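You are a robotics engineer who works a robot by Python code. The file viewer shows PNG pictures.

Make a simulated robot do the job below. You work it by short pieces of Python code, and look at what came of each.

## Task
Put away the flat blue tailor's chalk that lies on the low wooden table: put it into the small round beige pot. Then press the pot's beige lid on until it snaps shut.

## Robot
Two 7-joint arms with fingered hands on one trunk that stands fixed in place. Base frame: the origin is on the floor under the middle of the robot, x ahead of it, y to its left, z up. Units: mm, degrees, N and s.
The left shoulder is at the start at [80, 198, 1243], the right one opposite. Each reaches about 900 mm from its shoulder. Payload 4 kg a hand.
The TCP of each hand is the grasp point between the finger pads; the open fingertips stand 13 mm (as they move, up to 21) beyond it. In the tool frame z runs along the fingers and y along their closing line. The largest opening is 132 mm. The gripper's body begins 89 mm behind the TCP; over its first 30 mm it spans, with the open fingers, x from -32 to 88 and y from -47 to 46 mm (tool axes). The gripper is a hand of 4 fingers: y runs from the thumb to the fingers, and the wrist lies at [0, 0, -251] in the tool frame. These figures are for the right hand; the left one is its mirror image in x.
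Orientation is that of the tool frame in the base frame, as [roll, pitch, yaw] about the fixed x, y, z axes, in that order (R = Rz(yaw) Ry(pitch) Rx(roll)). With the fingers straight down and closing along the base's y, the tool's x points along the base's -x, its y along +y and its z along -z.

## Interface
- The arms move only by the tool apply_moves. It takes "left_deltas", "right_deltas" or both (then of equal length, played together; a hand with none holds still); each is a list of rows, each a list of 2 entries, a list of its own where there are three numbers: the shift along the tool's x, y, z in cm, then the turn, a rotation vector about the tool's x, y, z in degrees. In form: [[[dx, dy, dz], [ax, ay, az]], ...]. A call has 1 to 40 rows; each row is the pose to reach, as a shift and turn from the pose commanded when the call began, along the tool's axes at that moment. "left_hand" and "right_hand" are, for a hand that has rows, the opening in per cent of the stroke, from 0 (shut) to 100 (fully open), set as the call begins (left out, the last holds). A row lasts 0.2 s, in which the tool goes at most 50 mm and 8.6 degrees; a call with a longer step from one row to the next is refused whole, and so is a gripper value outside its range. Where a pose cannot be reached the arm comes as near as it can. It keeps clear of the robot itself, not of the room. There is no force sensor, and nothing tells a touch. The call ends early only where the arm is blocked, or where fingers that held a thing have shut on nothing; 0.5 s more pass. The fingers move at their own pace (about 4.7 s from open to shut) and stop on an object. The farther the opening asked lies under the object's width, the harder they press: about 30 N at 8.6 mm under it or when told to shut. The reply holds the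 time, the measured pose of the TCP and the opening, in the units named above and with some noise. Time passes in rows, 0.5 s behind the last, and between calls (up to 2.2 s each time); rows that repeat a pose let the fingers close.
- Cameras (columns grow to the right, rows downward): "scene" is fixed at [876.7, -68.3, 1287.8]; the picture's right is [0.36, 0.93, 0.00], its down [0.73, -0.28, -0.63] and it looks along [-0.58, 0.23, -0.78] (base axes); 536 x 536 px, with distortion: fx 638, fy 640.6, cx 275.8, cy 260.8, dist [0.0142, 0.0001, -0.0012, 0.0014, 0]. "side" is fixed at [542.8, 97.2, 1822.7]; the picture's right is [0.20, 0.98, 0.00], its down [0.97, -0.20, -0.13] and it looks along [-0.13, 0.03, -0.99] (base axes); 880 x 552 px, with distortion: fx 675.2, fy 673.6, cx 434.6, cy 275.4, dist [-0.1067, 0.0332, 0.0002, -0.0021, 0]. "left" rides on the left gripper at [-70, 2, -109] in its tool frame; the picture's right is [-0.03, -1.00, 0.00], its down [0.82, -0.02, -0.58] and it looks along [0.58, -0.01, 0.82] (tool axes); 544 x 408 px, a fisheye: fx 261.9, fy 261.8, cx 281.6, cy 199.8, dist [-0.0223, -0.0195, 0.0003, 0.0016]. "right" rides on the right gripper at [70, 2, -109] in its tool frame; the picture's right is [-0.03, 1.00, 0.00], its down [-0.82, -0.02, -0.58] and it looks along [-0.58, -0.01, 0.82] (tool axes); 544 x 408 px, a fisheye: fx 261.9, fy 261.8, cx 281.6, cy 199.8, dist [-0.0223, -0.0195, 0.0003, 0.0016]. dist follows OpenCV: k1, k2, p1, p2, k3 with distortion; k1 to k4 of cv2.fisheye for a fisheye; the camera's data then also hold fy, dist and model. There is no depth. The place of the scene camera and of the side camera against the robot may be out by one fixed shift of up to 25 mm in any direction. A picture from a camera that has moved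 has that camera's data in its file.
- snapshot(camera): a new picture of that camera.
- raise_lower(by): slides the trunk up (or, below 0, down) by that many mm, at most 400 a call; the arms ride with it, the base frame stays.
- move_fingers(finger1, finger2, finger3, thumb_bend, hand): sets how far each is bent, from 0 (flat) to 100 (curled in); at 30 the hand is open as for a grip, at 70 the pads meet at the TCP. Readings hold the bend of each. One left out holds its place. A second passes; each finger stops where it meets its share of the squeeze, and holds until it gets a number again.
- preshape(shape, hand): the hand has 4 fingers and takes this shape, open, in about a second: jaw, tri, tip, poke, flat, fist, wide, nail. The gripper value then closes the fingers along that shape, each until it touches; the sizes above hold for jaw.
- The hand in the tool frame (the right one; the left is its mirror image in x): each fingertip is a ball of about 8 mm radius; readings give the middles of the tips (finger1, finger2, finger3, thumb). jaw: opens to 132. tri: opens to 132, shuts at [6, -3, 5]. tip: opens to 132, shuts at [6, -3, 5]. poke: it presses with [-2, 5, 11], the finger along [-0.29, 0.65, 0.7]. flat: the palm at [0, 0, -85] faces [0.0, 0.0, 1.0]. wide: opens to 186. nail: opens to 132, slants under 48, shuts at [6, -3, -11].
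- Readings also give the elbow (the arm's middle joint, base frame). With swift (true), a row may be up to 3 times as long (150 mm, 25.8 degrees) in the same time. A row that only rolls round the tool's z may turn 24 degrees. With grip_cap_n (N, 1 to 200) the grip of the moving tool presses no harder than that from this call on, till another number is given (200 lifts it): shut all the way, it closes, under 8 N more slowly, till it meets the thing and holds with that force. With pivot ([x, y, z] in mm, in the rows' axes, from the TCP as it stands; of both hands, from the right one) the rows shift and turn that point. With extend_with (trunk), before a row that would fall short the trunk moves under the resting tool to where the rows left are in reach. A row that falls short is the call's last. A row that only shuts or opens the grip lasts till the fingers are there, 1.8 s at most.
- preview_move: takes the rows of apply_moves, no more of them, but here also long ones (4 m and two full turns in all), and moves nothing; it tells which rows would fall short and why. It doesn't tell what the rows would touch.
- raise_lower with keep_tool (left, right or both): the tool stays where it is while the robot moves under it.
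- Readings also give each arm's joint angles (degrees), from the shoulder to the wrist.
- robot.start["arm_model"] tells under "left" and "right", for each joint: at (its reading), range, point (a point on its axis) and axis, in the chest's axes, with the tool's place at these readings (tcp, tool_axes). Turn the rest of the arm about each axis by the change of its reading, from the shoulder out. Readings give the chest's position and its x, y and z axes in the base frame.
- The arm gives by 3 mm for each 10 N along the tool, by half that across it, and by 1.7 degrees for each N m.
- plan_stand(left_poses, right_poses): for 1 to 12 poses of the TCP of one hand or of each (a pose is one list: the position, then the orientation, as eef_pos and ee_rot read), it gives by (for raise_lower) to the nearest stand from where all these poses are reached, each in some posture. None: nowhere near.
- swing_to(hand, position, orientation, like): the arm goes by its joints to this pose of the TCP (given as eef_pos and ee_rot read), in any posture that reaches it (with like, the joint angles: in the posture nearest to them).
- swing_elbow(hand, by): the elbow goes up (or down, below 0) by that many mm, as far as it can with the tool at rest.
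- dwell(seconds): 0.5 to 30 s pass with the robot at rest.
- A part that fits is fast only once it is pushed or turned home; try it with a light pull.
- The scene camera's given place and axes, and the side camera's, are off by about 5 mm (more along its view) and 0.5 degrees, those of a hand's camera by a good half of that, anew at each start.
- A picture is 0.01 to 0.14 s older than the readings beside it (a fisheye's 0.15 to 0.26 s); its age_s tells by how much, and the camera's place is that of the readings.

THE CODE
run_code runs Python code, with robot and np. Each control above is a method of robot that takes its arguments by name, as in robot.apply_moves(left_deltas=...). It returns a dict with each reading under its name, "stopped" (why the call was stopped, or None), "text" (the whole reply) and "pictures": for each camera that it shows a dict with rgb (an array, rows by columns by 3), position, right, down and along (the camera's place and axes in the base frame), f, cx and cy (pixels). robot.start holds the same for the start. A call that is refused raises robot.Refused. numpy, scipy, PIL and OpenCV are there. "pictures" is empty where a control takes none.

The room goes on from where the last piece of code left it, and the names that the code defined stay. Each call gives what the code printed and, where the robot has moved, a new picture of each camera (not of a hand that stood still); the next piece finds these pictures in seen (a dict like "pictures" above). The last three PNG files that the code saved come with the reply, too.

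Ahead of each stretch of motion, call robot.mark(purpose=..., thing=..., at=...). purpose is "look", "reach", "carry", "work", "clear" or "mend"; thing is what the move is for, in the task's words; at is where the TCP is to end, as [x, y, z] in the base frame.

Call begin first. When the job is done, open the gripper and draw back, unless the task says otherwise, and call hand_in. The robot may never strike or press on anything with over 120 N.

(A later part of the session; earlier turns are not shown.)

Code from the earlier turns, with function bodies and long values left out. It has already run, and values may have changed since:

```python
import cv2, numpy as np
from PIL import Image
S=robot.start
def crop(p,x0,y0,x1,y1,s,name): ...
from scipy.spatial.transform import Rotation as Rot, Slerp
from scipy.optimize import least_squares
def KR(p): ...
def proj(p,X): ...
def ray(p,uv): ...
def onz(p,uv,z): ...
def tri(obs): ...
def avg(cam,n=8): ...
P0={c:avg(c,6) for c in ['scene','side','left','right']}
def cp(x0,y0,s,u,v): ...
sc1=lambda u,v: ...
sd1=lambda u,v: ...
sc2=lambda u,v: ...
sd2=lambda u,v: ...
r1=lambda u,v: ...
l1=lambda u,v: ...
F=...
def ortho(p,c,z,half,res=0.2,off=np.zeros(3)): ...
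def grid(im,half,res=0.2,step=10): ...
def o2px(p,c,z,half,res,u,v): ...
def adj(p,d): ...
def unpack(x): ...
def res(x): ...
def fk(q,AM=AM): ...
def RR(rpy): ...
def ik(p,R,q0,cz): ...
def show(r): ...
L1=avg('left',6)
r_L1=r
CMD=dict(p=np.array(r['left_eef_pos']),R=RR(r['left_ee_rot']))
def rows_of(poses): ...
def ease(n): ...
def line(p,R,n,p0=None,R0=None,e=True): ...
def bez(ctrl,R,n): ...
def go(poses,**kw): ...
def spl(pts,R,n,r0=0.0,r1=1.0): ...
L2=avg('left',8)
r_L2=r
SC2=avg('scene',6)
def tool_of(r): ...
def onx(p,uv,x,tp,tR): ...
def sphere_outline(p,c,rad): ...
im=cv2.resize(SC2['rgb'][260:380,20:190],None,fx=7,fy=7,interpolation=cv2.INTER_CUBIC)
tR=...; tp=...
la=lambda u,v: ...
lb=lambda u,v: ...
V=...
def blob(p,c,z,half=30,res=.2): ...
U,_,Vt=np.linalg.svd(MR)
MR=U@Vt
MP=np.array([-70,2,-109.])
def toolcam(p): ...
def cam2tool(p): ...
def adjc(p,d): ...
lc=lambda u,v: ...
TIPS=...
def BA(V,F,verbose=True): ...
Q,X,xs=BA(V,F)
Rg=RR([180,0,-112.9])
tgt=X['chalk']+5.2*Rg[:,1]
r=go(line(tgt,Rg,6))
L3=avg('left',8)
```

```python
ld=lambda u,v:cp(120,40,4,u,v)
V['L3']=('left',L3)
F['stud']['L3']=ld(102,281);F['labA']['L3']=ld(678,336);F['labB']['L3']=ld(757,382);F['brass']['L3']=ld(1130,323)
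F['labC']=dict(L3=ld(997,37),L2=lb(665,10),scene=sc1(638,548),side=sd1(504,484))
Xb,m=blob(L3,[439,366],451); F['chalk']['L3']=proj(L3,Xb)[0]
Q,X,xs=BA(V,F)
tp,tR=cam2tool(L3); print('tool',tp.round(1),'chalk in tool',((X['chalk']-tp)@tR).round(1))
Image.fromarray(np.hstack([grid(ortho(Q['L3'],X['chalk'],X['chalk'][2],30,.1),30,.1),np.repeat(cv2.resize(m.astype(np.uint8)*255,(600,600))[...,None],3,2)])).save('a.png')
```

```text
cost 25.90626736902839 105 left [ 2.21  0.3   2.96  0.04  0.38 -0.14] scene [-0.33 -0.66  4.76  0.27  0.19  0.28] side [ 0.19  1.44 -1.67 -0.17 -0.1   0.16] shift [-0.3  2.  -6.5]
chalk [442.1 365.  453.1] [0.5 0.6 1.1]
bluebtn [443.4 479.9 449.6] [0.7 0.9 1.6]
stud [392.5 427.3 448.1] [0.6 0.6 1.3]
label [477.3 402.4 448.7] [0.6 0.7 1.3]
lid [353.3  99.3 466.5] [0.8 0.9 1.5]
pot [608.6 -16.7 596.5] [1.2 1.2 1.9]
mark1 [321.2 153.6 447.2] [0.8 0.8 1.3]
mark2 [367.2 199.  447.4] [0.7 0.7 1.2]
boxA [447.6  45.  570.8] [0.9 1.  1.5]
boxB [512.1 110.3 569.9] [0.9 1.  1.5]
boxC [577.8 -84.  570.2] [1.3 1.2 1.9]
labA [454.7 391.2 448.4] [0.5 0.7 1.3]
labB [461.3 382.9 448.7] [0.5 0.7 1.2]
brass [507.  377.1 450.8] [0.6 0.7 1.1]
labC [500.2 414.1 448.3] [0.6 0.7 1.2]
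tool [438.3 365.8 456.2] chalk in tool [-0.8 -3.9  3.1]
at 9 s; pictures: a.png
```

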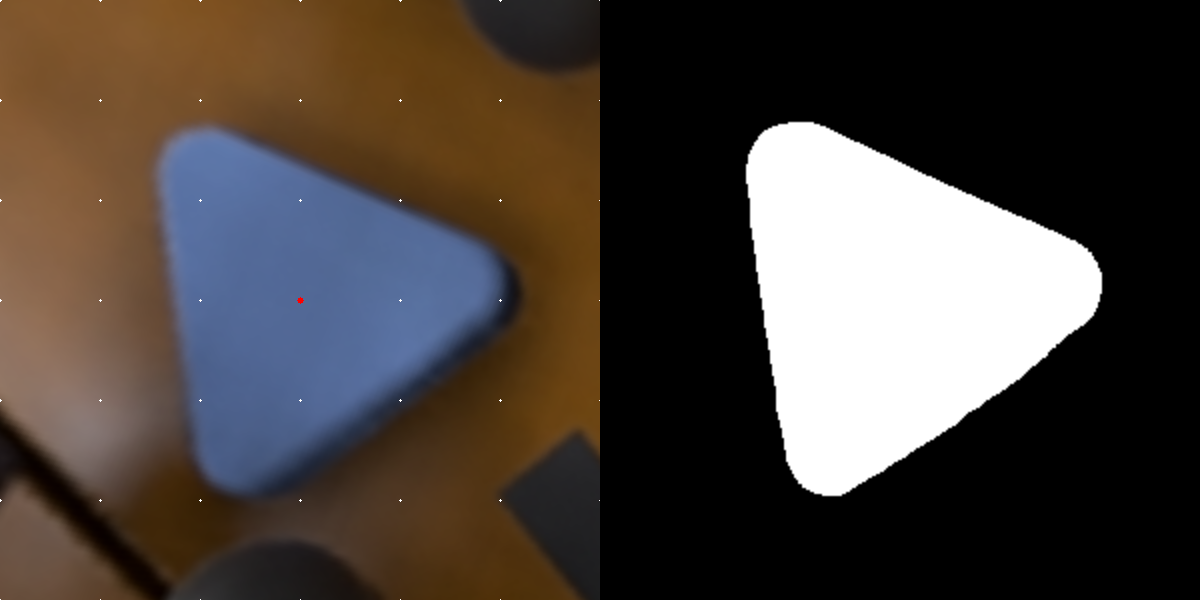

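```python
t=CMD['p']+Rg@np.array([-0.6,0.6,11.0])
r=go(line(t,Rg,3))
robot.mark(purpose='reach',thing="blue tailor's chalk",at=t.tolist())
r=go([(t,Rg)]*7,left_hand=0,grip_cap_n=5)
L4=avg('left',4); print(cam2tool(L4)[0])
crop(L4,120,40,440,330,4,'a.png')
```

```text
{'stopped': None, 'clock': 10.2, 'left_eef_pos': [437.5, 367.4, 447.3], 'left_ee_rot': [179.6, 0.1, -112.9], 'left_opening': 43.9, 'left_shape': 'nail', 'left_bend': [60.0, 60.0, 60.0, 44.0], 'left_fingertips': [[-17.4, 31.2, -10.7], [18.2, 30.7, -10.7], [17.7, -29.6, -10.6], [-18.3, -29.9, -10.1]], 'left_joint angles': [25.2, -3.9, 28.5, 65.4, 144.3, 109.7, -83.5], 'chest position': [0.8, -0.1, 1042.1]}
cmd [436.9 368.  444. ] meas-cmd [ 0.6 -0.6  3.3]
{'stopped': None, 'clock': 13.8, 'left_eef_pos': [438.4, 366.6, 447.8], 'left_ee_rot': [179.7, 0.1, -112.9], 'left_opening': 9.0, 'left_shape': 'nail', 'left_bend': [73.0, 72.0, 75.0, 54.0], 'left_fingertips': [[-18.1, 10.7, -11.1], [18.1, 13.3, -10.9], [18.4, -7.5, -11.4], [-19.2, -17.8, -11.0]], 'left_joint angles': [25.1, -4.0, 28.5, 65.6, 144.3, 109.7, -83.4], 'chest position': [0.8, -0.2, 1042.0]}
cmd [436.9 368.  444. ] meas-cmd [ 1.5 -1.4  3.8]
[437.99290594 365.7976243  447.44655488]
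at 14 s; pictures: scene, left, side, a.png
```

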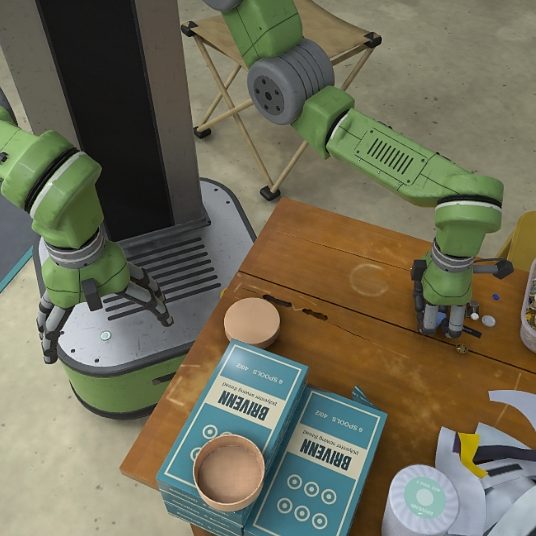

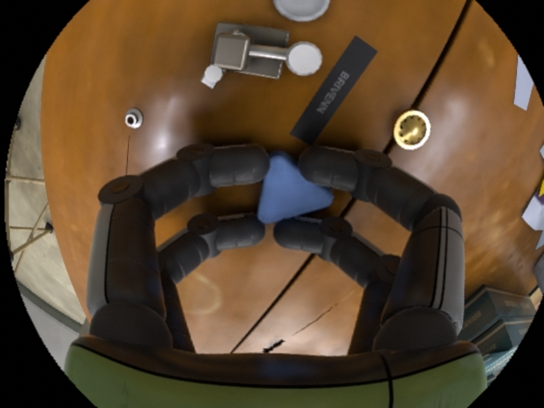

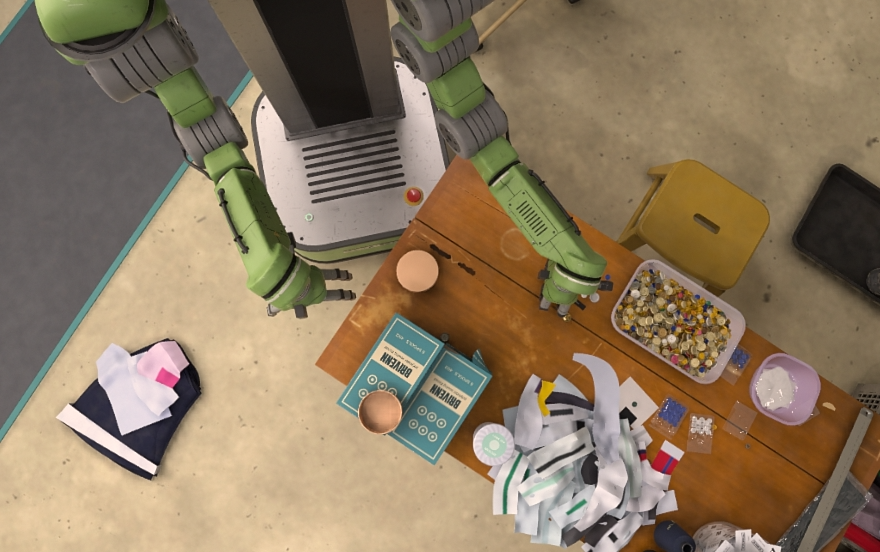

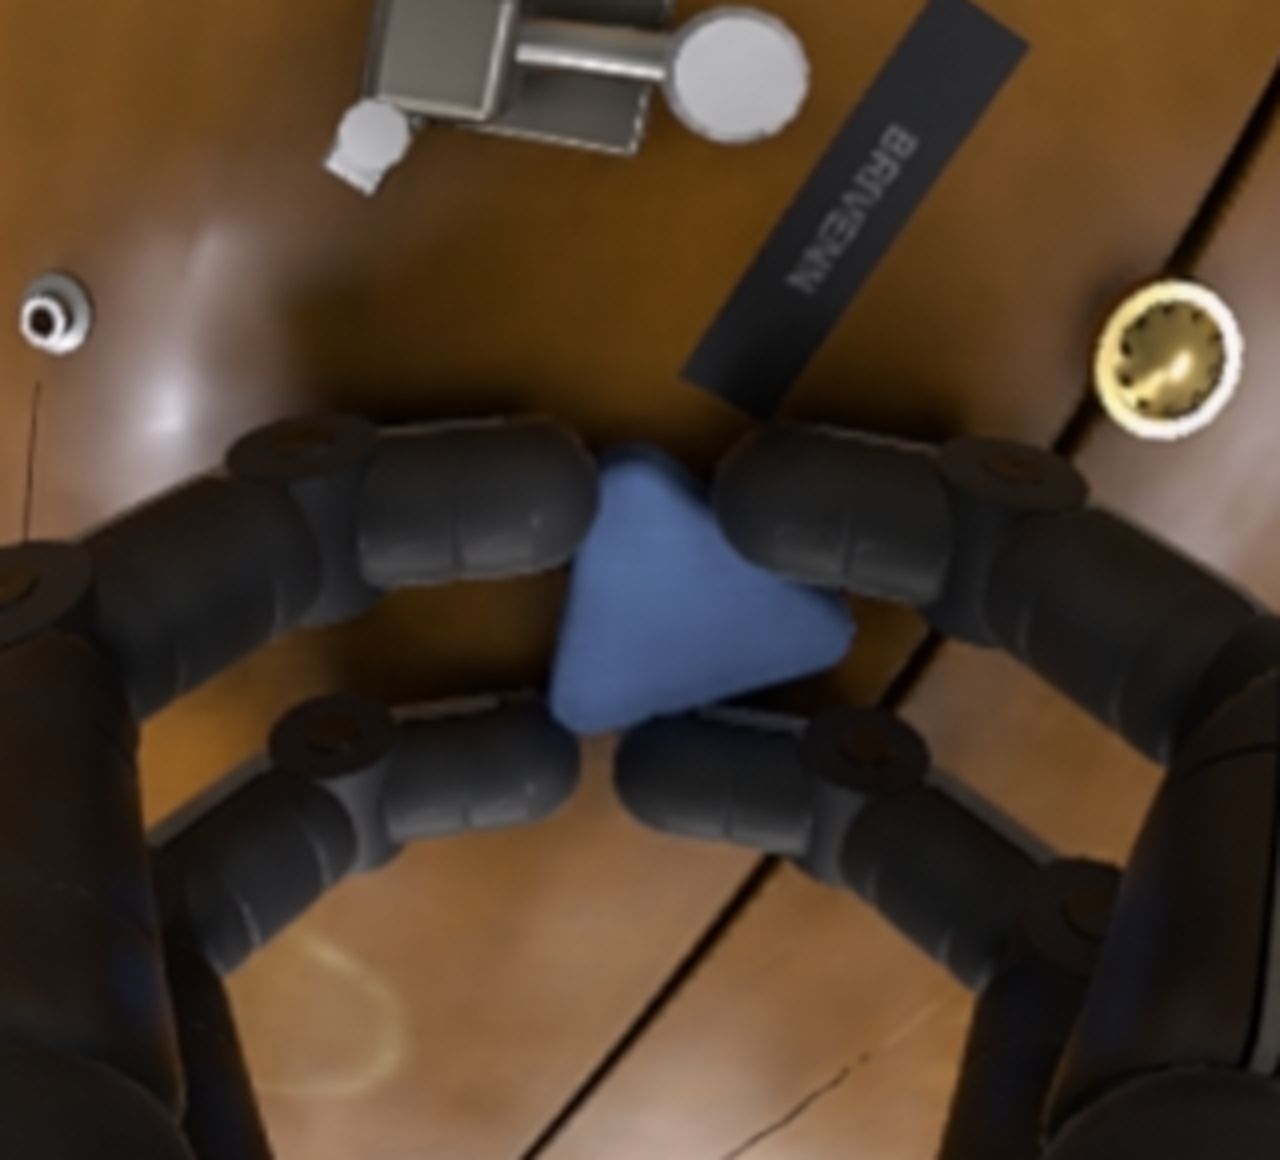

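```python
robot.mark(purpose='carry',thing="blue tailor's chalk",at=[609,-17,590])
r=go(line(CMD['p']+[0,0,40],Rg,5,e=False))
L5=avg('left',4); print(cam2tool(L5)[0])
crop(L5,120,40,440,330,4,'a.png')
```

```text
{'stopped': None, 'clock': 15.2, 'left_eef_pos': [438.7, 367.1, 485.3], 'left_ee_rot': [179.6, 0.1, -112.8], 'left_opening': 8.2, 'left_shape': 'nail', 'left_bend': [73.0, 72.0, 75.0, 55.0], 'left_fingertips': [[-18.1, 10.7, -11.1], [18.6, 11.5, -11.1], [17.7, -7.8, -10.8], [-19.3, -15.5, -9.6]], 'left_joint angles': [25.1, -7.0, 34.2, 68.9, 139.6, 118.6, -88.2], 'chest position': [1.0, 0.0, 1042.0]}
cmd [436.9 368.  484. ] meas-cmd [ 1.8 -0.9  1.3]
[436.75696569 366.40534012 484.33376561]
at 15 s; pictures: scene, left, side, a.png
```

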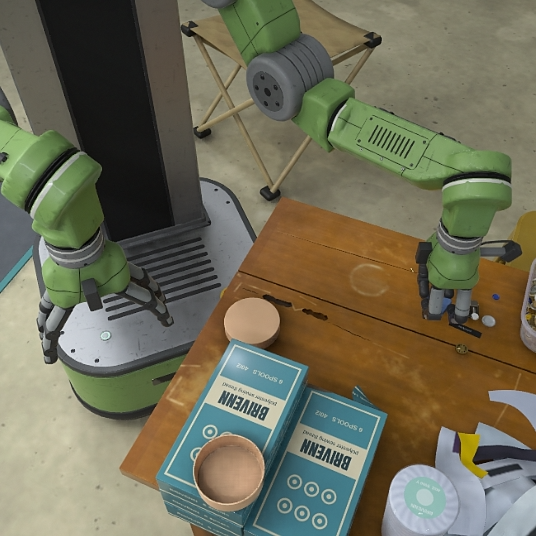

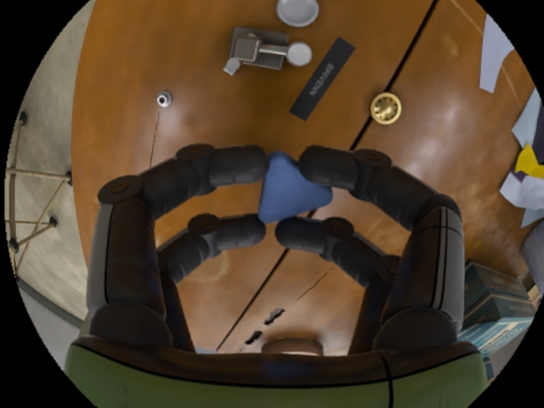

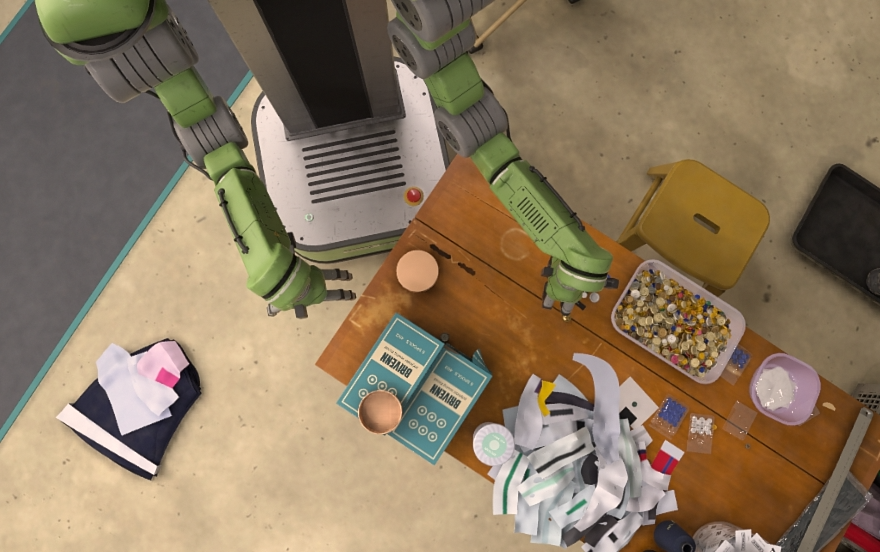

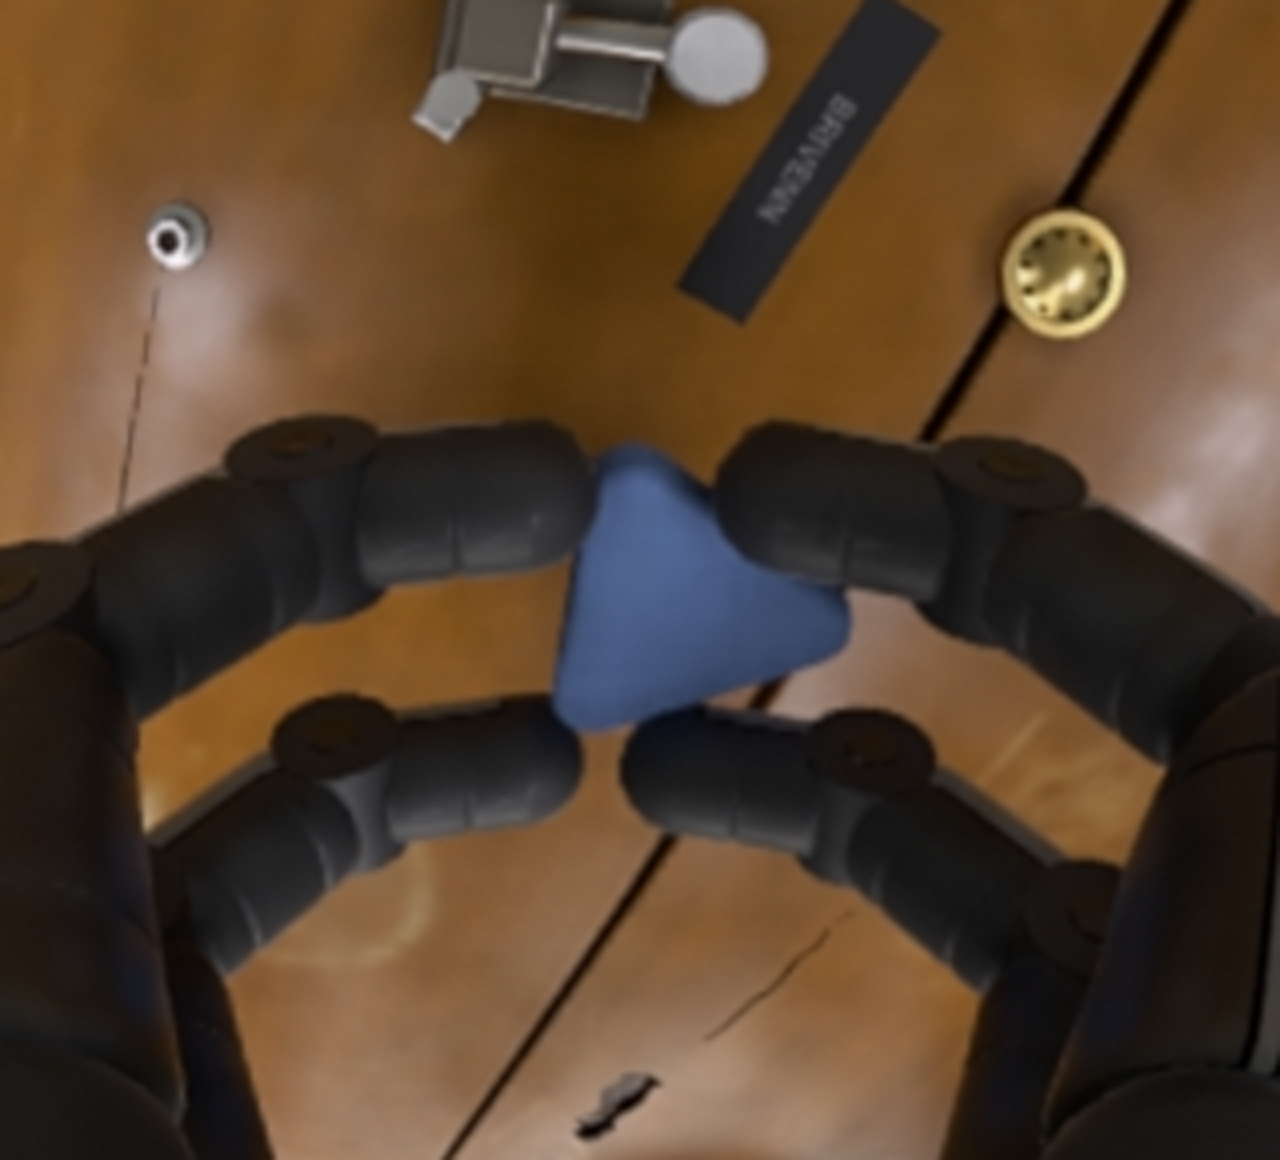

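```python
Rp=RR([180,0,-150])
path=spl([[437,368,600],[470,290,675],[608.6,-16.7,690],[608.6,-16.7,645]],Rp,22,0.1,0.95)
pv=robot.preview_move(left_deltas=rows_of(path)); print(pv['text'])
print(np.array([p for p,_ in path]).round(0).tolist())
if 'every row' in pv['text']:
    r=go(path)
    L6=avg('left',8); r_L6=r; print(cam2tool(L6)[0]); SC6=avg('scene',4)
    crop(L6,120,20,440,310,4,'a.png')
```

```text
every row is in reach
left fingertips at the last pose, as now bent (base frame): [[619.0, -1.0, 655.0], [587.0, -18.0, 655.0], [597.0, -35.0, 655.0], [633.0, -24.0, 654.0]]
[[437.0, 368.0, 487.0], [437.0, 368.0, 497.0], [437.0, 367.0, 513.0], [438.0, 366.0, 533.0], [439.0, 363.0, 558.0], [442.0, 357.0, 586.0], [447.0, 345.0, 616.0], [455.0, 324.0, 642.0], [469.0, 294.0, 658.0], [483.0, 261.0, 668.0], [499.0, 227.0, 674.0], [514.0, 192.0, 678.0], [530.0, 157.0, 681.0], [545.0, 124.0, 683.0], [559.0, 93.0, 684.0], [572.0, 63.0, 683.0], [584.0, 37.0, 680.0], [594.0, 15.0, 675.0], [602.0, -3.0, 667.0], [607.0, -13.0, 657.0], [608.0, -16.0, 648.0], [609.0, -17.0, 645.0]]
{'stopped': None, 'clock': 20.4, 'left_eef_pos': [607.9, -18.0, 644.6], 'left_ee_rot': [179.8, -0.3, -150.0], 'left_opening': 7.9, 'left_shape': 'nail', 'left_bend': [73.0, 72.0, 75.0, 55.0], 'left_fingertips': [[-18.6, 10.0, -11.1], [18.0, 12.8, -9.5], [17.8, -6.3, -10.7], [-19.3, -15.5, -9.6]], 'left_joint angles': [-22.2, 36.5, 25.5, 41.1, 133.1, 129.8, -84.6], 'chest position': [3.1, 0.0, 1047.2]}
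cmd [608.6 -16.7 645. ] meas-cmd [-0.7 -1.3 -0.4]
[609.10139962 -18.30230763 643.96200852]
at 20 s; pictures: scene, left, side, a.png
```

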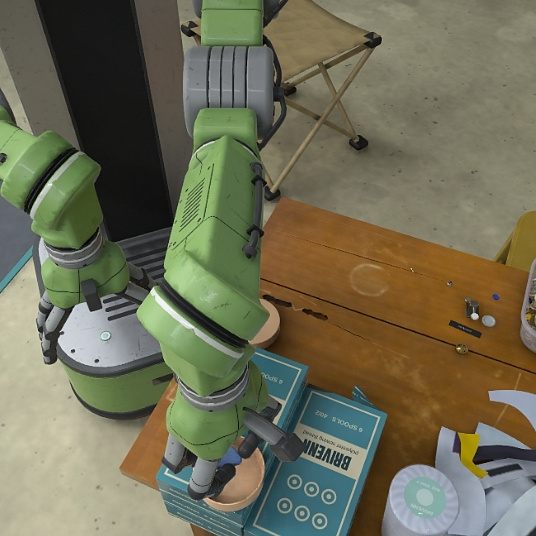

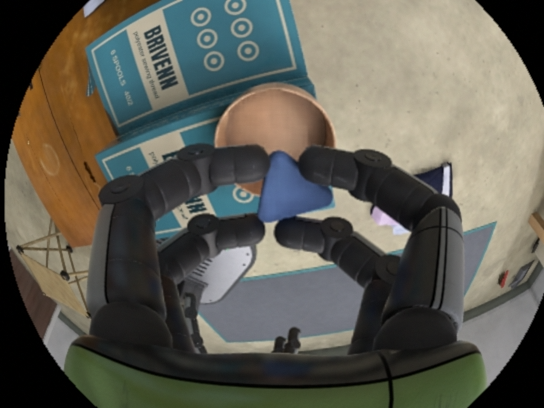

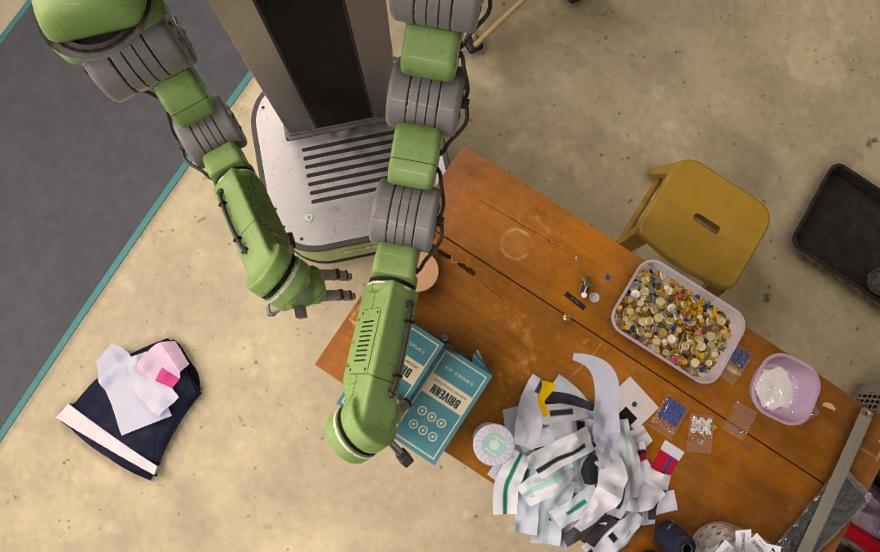

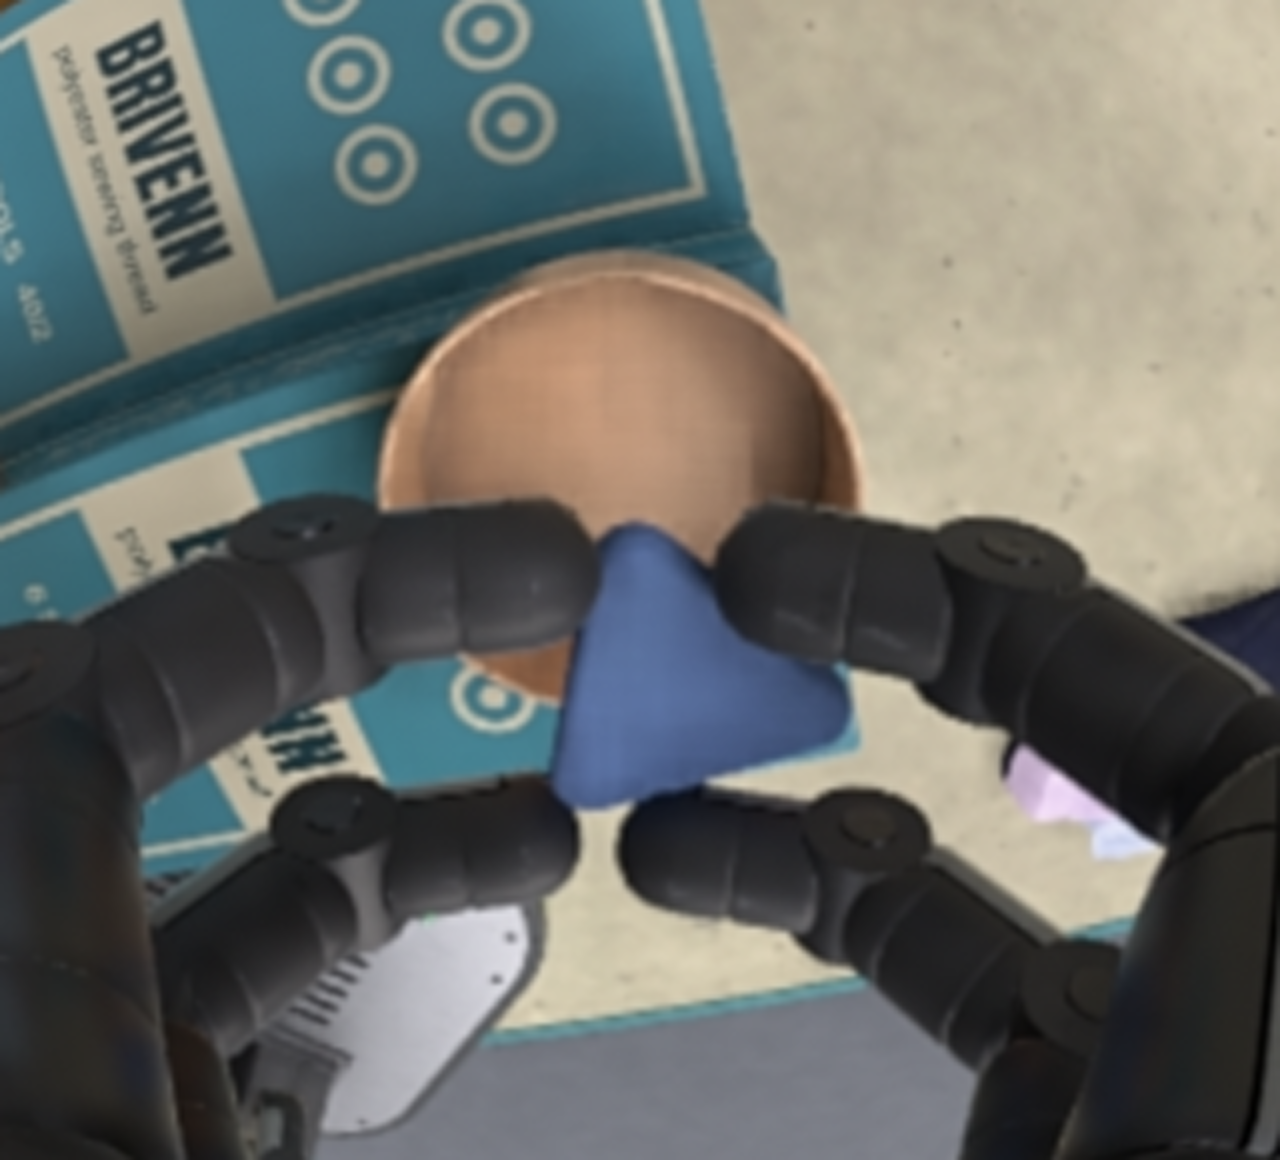

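```python
le=lambda u,v:cp(120,20,4,u,v)
V['L6']=('left',L6)
F['c1']=dict(L6=le(376,164),scene=sc2(578,807),side=sd2(408,721))
F['c2']=dict(L6=le(512,124),scene=sc2(538,902),side=sd2(373,775))
F['c3']=dict(L6=le(349,74),scene=sc2(646,838),side=sd2(447,747),right=r1(411,781))
F['c4']=dict(L6=le(486,32),scene=sc2(608,933),side=sd2(411,801))
F['c5']=dict(L6=le(492,697),scene=sc2(240,607),side=sd2(209,597),right=r1(264,688))
Q,X,xs=BA(V,F)
def circ(c,rad,t=None):
    t=np.linspace(0,2*np.pi,72,endpoint=False) if t is None else t
    return np.c_[c[0]+rad*np.cos(t),c[1]+rad*np.sin(t),np.full(len(t),c[2])]
def draw(im,p,pts,x0,y0,s,col=(255,0,0)):
    for u,v in proj(p,pts): cv2.circle(im,(int(round((u-x0+.5)*s-.5)),int(round((v-y0+.5)*s-.5))),1,col,-1)
ims=[]
for v in ['L6','scene']:
    im=grid(ortho(Q[v],X['pot'],X['pot'][2],52,.125),52,.125)
    for t in np.linspace(0,6.283,60): cv2.circle(im,(int((52+39.5*np.cos(t))*8),int((52+39.5*np.sin(t))*8)),1,(255,0,0),-1)
    ims.append(im)
Image.fromarray(np.hstack(ims)).save('a.png')
TC=adjc(toolcam(L6),xs[12:18])
for n,uv,x in [('dip1',le(305,524),-26),('dipT',le(1010,553),-26),('dip2',le(336,815),10),('dip3',le(868,826),10)]:
    print(n,onx(TC,uv,x,np.zeros(3),np.eye(3)).round(1))
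for z in (-6,-9,-12):
    c=onz(TC,[le(634,565),le(585,772),le(812,708)],z); print(z,c.round(1).tolist(),c.mean(0).round(1),np.linalg.norm(c-np.roll(c,1,0),axis=1).round(1))
```

```text
cost 28.178472484767283 124 left [ 2.17  0.3   2.97  0.04  0.4  -0.19] scene [-0.38 -0.85  4.57  0.18  0.19  0.26] side [ 0.27  1.48 -1.23 -0.25 -0.12  0.09] shift [-1.9  3.  -6.5]
chalk [442.1 365.2 453.3] [0.5 0.6 1. ]
bluebtn [443.3 480.  449.8] [0.7 0.9 1.6]
stud [392.5 427.3 448.4] [0.6 0.6 1.2]
label [477.2 402.6 449. ] [0.6 0.7 1.2]
lid [353.6  99.6 467. ] [0.7 0.7 1.4]
pot [608.5 -16.1 597.4] [0.8 0.8 1.4]
mark1 [321.5 153.8 447.5] [0.7 0.7 1.2]
mark2 [367.4 199.3 447.7] [0.6 0.7 1.1]
boxA [447.7  45.5 571.4] [0.7 0.7 1.3]
boxB [512.1 110.7 570.6] [0.7 0.7 1.3]
boxC [577.8 -83.3 571.2] [0.8 0.8 1.5]
labA [454.6 391.4 448.6] [0.5 0.6 1.2]
labB [461.3 383.1 449. ] [0.5 0.6 1.1]
brass [506.9 377.3 451.1] [0.6 0.7 1.1]
labC [500.1 414.2 448.6] [0.6 0.7 1.2]
c1 [625.1  55.5 527.8] [0.8 0.8 2. ]
c2 [646.3  34.2 528.3] [0.8 0.7 2. ]
c3 [640.6  70.8 527.5] [0.7 0.7 1.5]
c4 [661.6  49.4 528.4] [0.7 0.8 1.9]
c5 [549.  -21.1 572. ] [0.8 0.7 1.2]
dip1 [-26.   32.2 -14.6]
dipT [-26.  -37.9 -16.8]
dip2 [ 10.   33.3 -16.7]
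dip3 [ 10.  -28.7 -16.3]
-6 [[-17.4, -0.7, -6.0], [10.9, 4.6, -6.0], [0.6, -22.1, -6.0]] [-1.9 -6.1 -6. ] [28.  28.8 28.6]
-9 [[-18.9, -0.7, -9.0], [8.6, 4.4, -9.0], [-1.4, -21.5, -9.0]] [-3.9 -5.9 -9. ] [27.2 27.9 27.8]
-12 [[-20.4, -0.7, -12.0], [6.2, 4.3, -12.0], [-3.4, -20.8, -12.0]] [ -5.9  -5.8 -12. ] [26.3 27.1 26.9]
at 20 s; pictures: a.png
```

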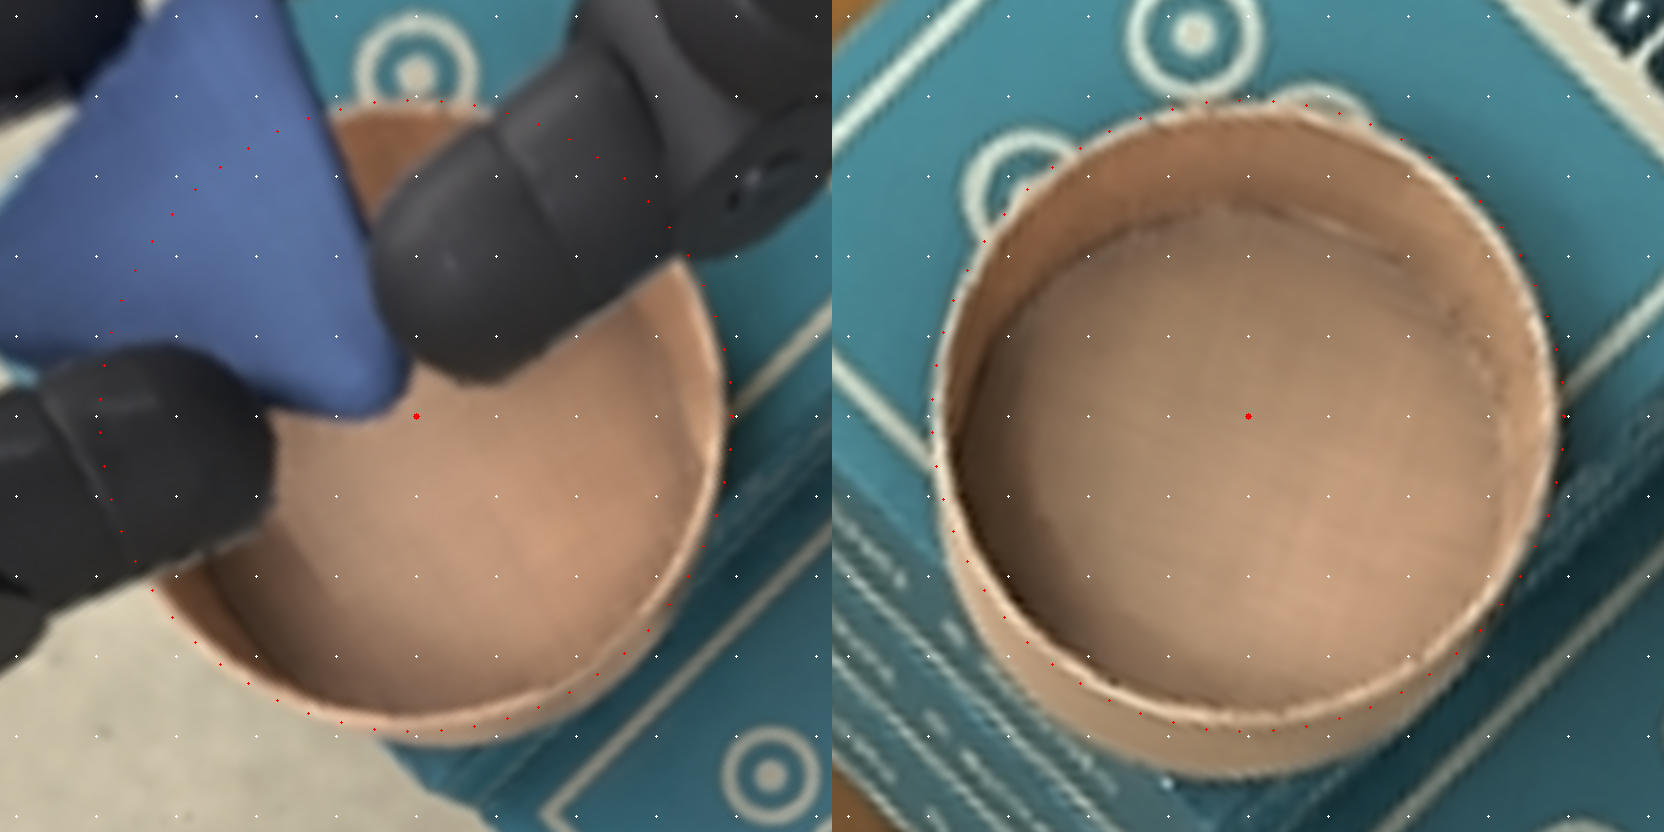

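```python
tp,tR=cam2tool(L6); off=CMD['p']-0.5*(tp+np.array(r_L6['left_eef_pos']))
POT=np.array([608.3,-16.3,597.4])
t=POT+Rp@np.array([1,3,0]); t[2]=595.5
robot.mark(purpose='carry',thing="blue tailor's chalk",at=t.tolist())
r=go(line(t+off,Rp,6))
L7=avg('left',6); r_L7=r; print(cam2tool(L7)[0])
robot.mark(purpose='clear',thing="blue tailor's chalk",at=t.tolist())
r=go([(CMD['p'],Rp)],left_hand=26)
L8=avg('left',6); r_L8=r; print(cam2tool(L8)[0])
crop(L7,120,40,440,330,3,'a.png');crop(L8,120,40,440,330,4,'b.png')
```

```text
{'stopped': None, 'clock': 21.9, 'left_eef_pos': [605.3, -15.3, 595.9], 'left_ee_rot': [179.7, -0.4, -150.0], 'left_opening': 7.9, 'left_shape': 'nail', 'left_bend': [73.0, 72.0, 75.0, 55.0], 'left_fingertips': [[-18.6, 10.0, -11.1], [18.0, 12.8, -9.5], [17.8, -6.3, -10.7], [-19.3, -15.5, -9.6]], 'left_joint angles': [-22.0, 37.0, 18.8, 41.2, 139.0, 120.1, -79.0], 'chest position': [3.1, 0.0, 1047.2]}
cmd [606.  -12.8 596.2] meas-cmd [-0.7 -2.5 -0.3]
[604.81236933 -13.65232411 594.09469841]
{'stopped': None, 'clock': 23.8, 'left_eef_pos': [605.3, -15.4, 595.7], 'left_ee_rot': [179.7, -0.3, -150.0], 'left_opening': 32.2, 'left_shape': 'nail', 'left_bend': [66.0, 66.0, 66.0, 48.0], 'left_fingertips': [[-18.5, 23.1, -11.4], [17.8, 23.1, -12.0], [18.9, -23.3, -11.6], [-18.3, -24.9, -11.1]], 'left_joint angles': [-22.0, 36.9, 18.9, 41.3, 139.1, 120.0, -78.9], 'chest position': [3.1, 0.0, 1047.2]}
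cmd [606.  -12.8 596.2] meas-cmd [-0.7 -2.6 -0.5]
[604.87374072 -13.91792885 594.12715343]
at 24 s; pictures: scene, left, side, a.png, b.png
```

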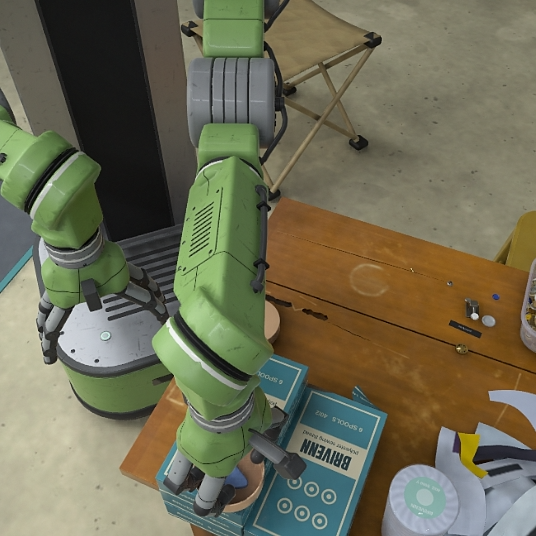

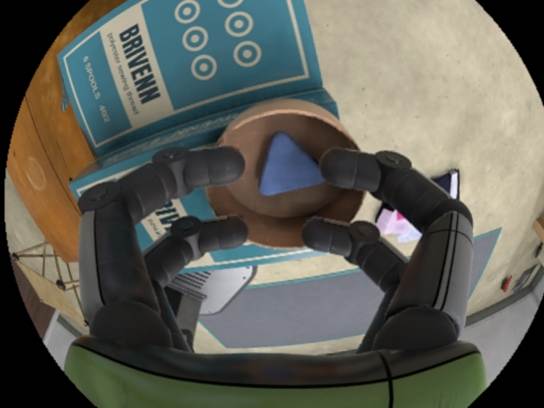

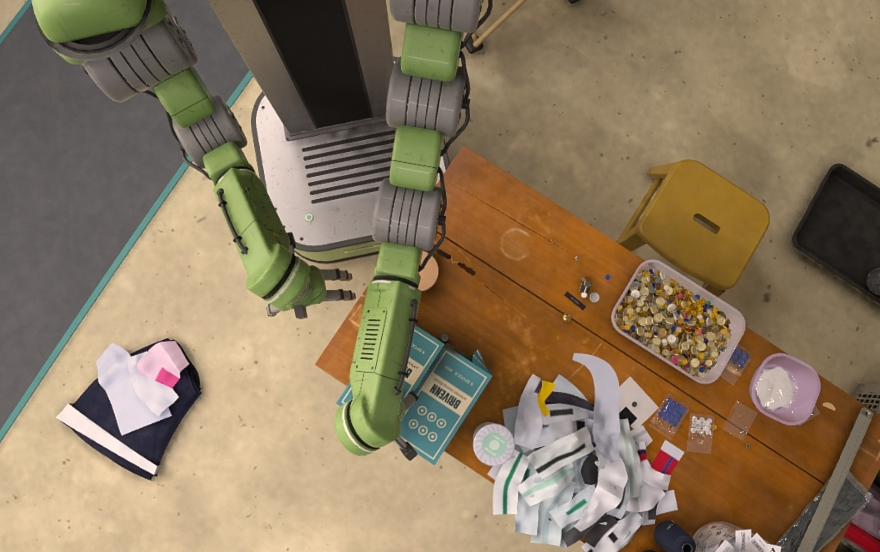

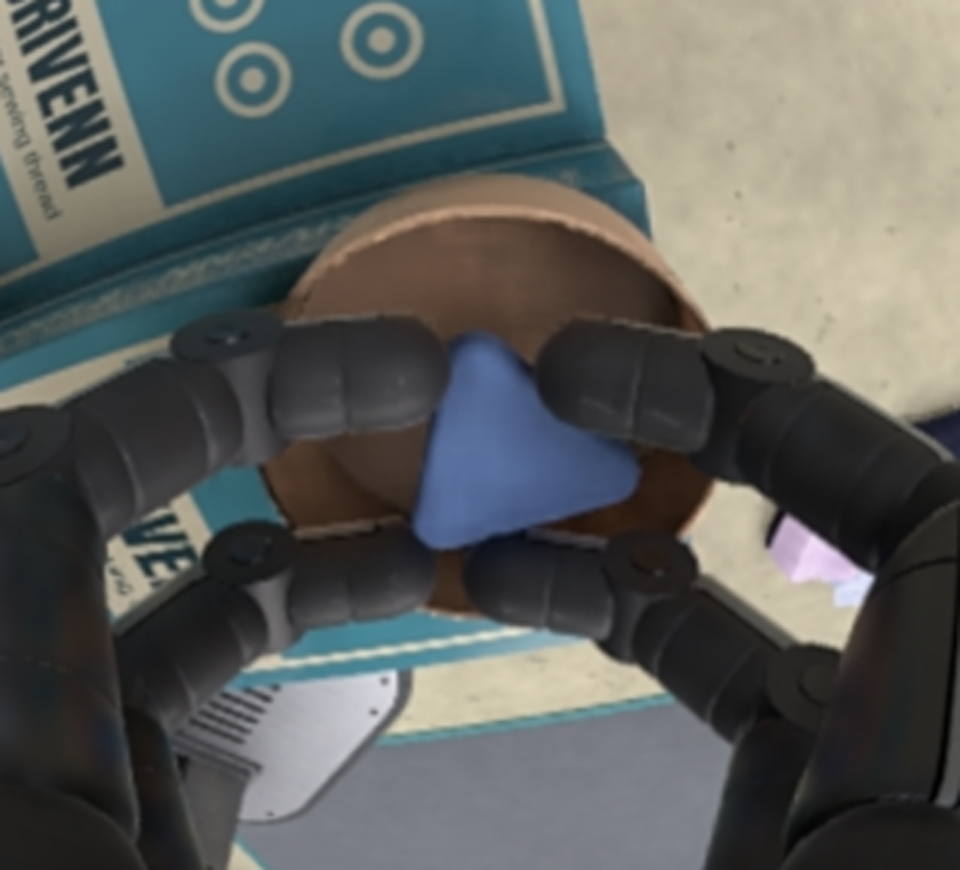

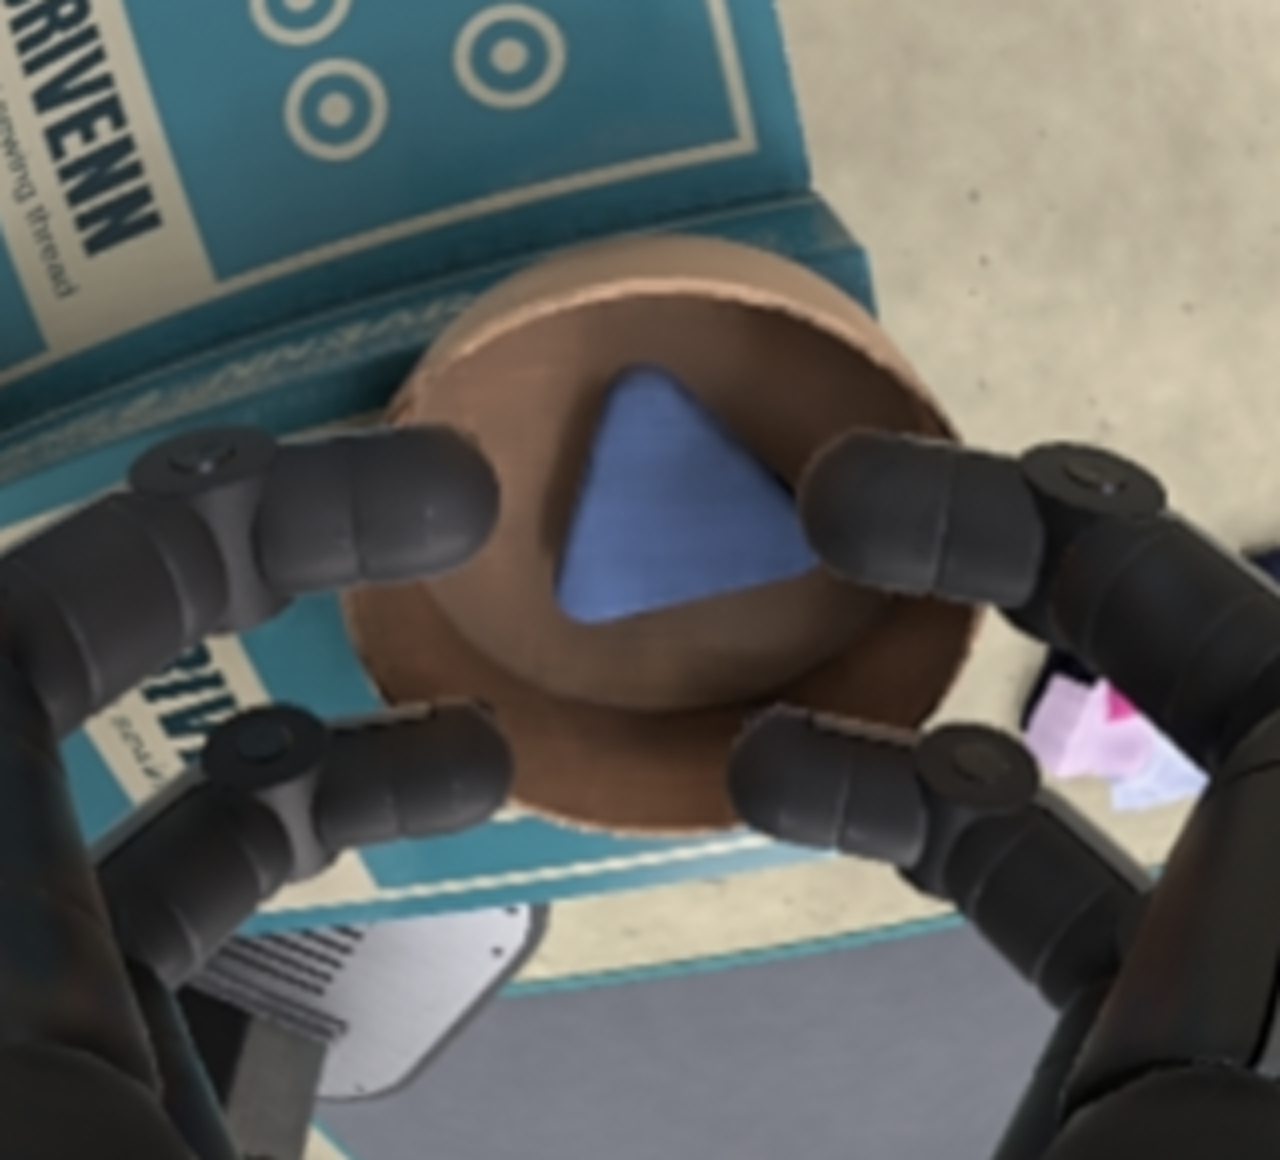

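```python
Rl=RR([180,0,-160]); LID=np.array([353.6,99.6,467.])
up=line(CMD['p']+[-4,2,40],Rp,4)
save=dict(CMD); CMD['p']=up[-1][0]
path=spl([[560,30,665],[430,105,655],[353.6,101,630],[353.6,101,525]],Rl,17)
CMD.update(save)
pv=robot.preview_move(left_deltas=rows_of(up+path)); print(pv['text'])
print(np.array([p for p,_ in path]).round(0).tolist())
if 'every row' in pv['text']:
    robot.mark(purpose='clear',thing="beige pot",at=up[-1][0].tolist())
    r=go(up); L9=avg('left',8); r_L9=r
    robot.mark(purpose='reach',thing="beige lid",at=[353.6,99.6,464])
    r=go(path,left_hand=100)
    L10=avg('left',8); r_L10=r; print(cam2tool(L10)[0]); SC10=avg('scene',8); SD10=avg('side',8)
    crop(L9,120,20,440,310,3,'a.png');crop(L10,120,20,440,310,4,'b.png')
```

```text
every row is in reach
left fingertips at the last pose, as now bent (base frame): [[363.0, 128.0, 537.0], [329.0, 116.0, 537.0], [345.0, 71.0, 536.0], [380.0, 82.0, 536.0]]
[[600.0, -8.0, 638.0], [592.0, -2.0, 642.0], [581.0, 9.0, 648.0], [564.0, 22.0, 654.0], [544.0, 37.0, 659.0], [519.0, 53.0, 661.0], [492.0, 69.0, 660.0], [463.0, 84.0, 657.0], [432.0, 97.0, 652.0], [401.0, 103.0, 645.0], [374.0, 102.0, 630.0], [362.0, 101.0, 603.0], [357.0, 101.0, 578.0], [355.0, 101.0, 556.0], [354.0, 101.0, 540.0], [354.0, 101.0, 529.0], [354.0, 101.0, 525.0]]
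{'stopped': None, 'clock': 25.1, 'left_eef_pos': [602.8, -14.2, 634.8], 'left_ee_rot': [179.8, -0.2, -150.0], 'left_opening': 33.4, 'left_shape': 'nail', 'left_bend': [64.0, 64.0, 64.0, 48.0], 'left_fingertips': [[-17.8, 24.9, -11.0], [17.6, 25.1, -11.0], [17.5, -25.1, -11.4], [-18.3, -24.9, -11.1]], 'left_joint angles': [-22.0, 33.9, 26.3, 42.9, 133.2, 129.7, -84.8], 'chest position': [3.0, 0.0, 1047.2]}
cmd [602.  -10.8 636.2] meas-cmd [ 0.8 -3.4 -1.4]
{'stopped': None, 'clock': 29.0, 'left_eef_pos': [351.7, 99.4, 526.1], 'left_ee_rot': [179.9, 0.0, -160.1], 'left_opening': 132.3, 'left_shape': 'nail', 'left_bend': [30.0, 30.0, 30.0, 30.0], 'left_fingertips': [[-17.2, 73.4, 4.3], [18.1, 74.5, 6.1], [18.0, -74.0, 5.3], [-18.9, -73.7, 5.1]], 'left_joint angles': [-19.8, -31.7, 44.3, 89.9, 133.8, 128.6, -96.4], 'chest position': [0.2, 1.2, 1045.6]}
cmd [353.6 101.  525. ] meas-cmd [-1.9 -1.6  1.1]
[351.66698776  99.50715468 524.74220579]
at 29 s; pictures: scene, left, side, a.png, b.png
```

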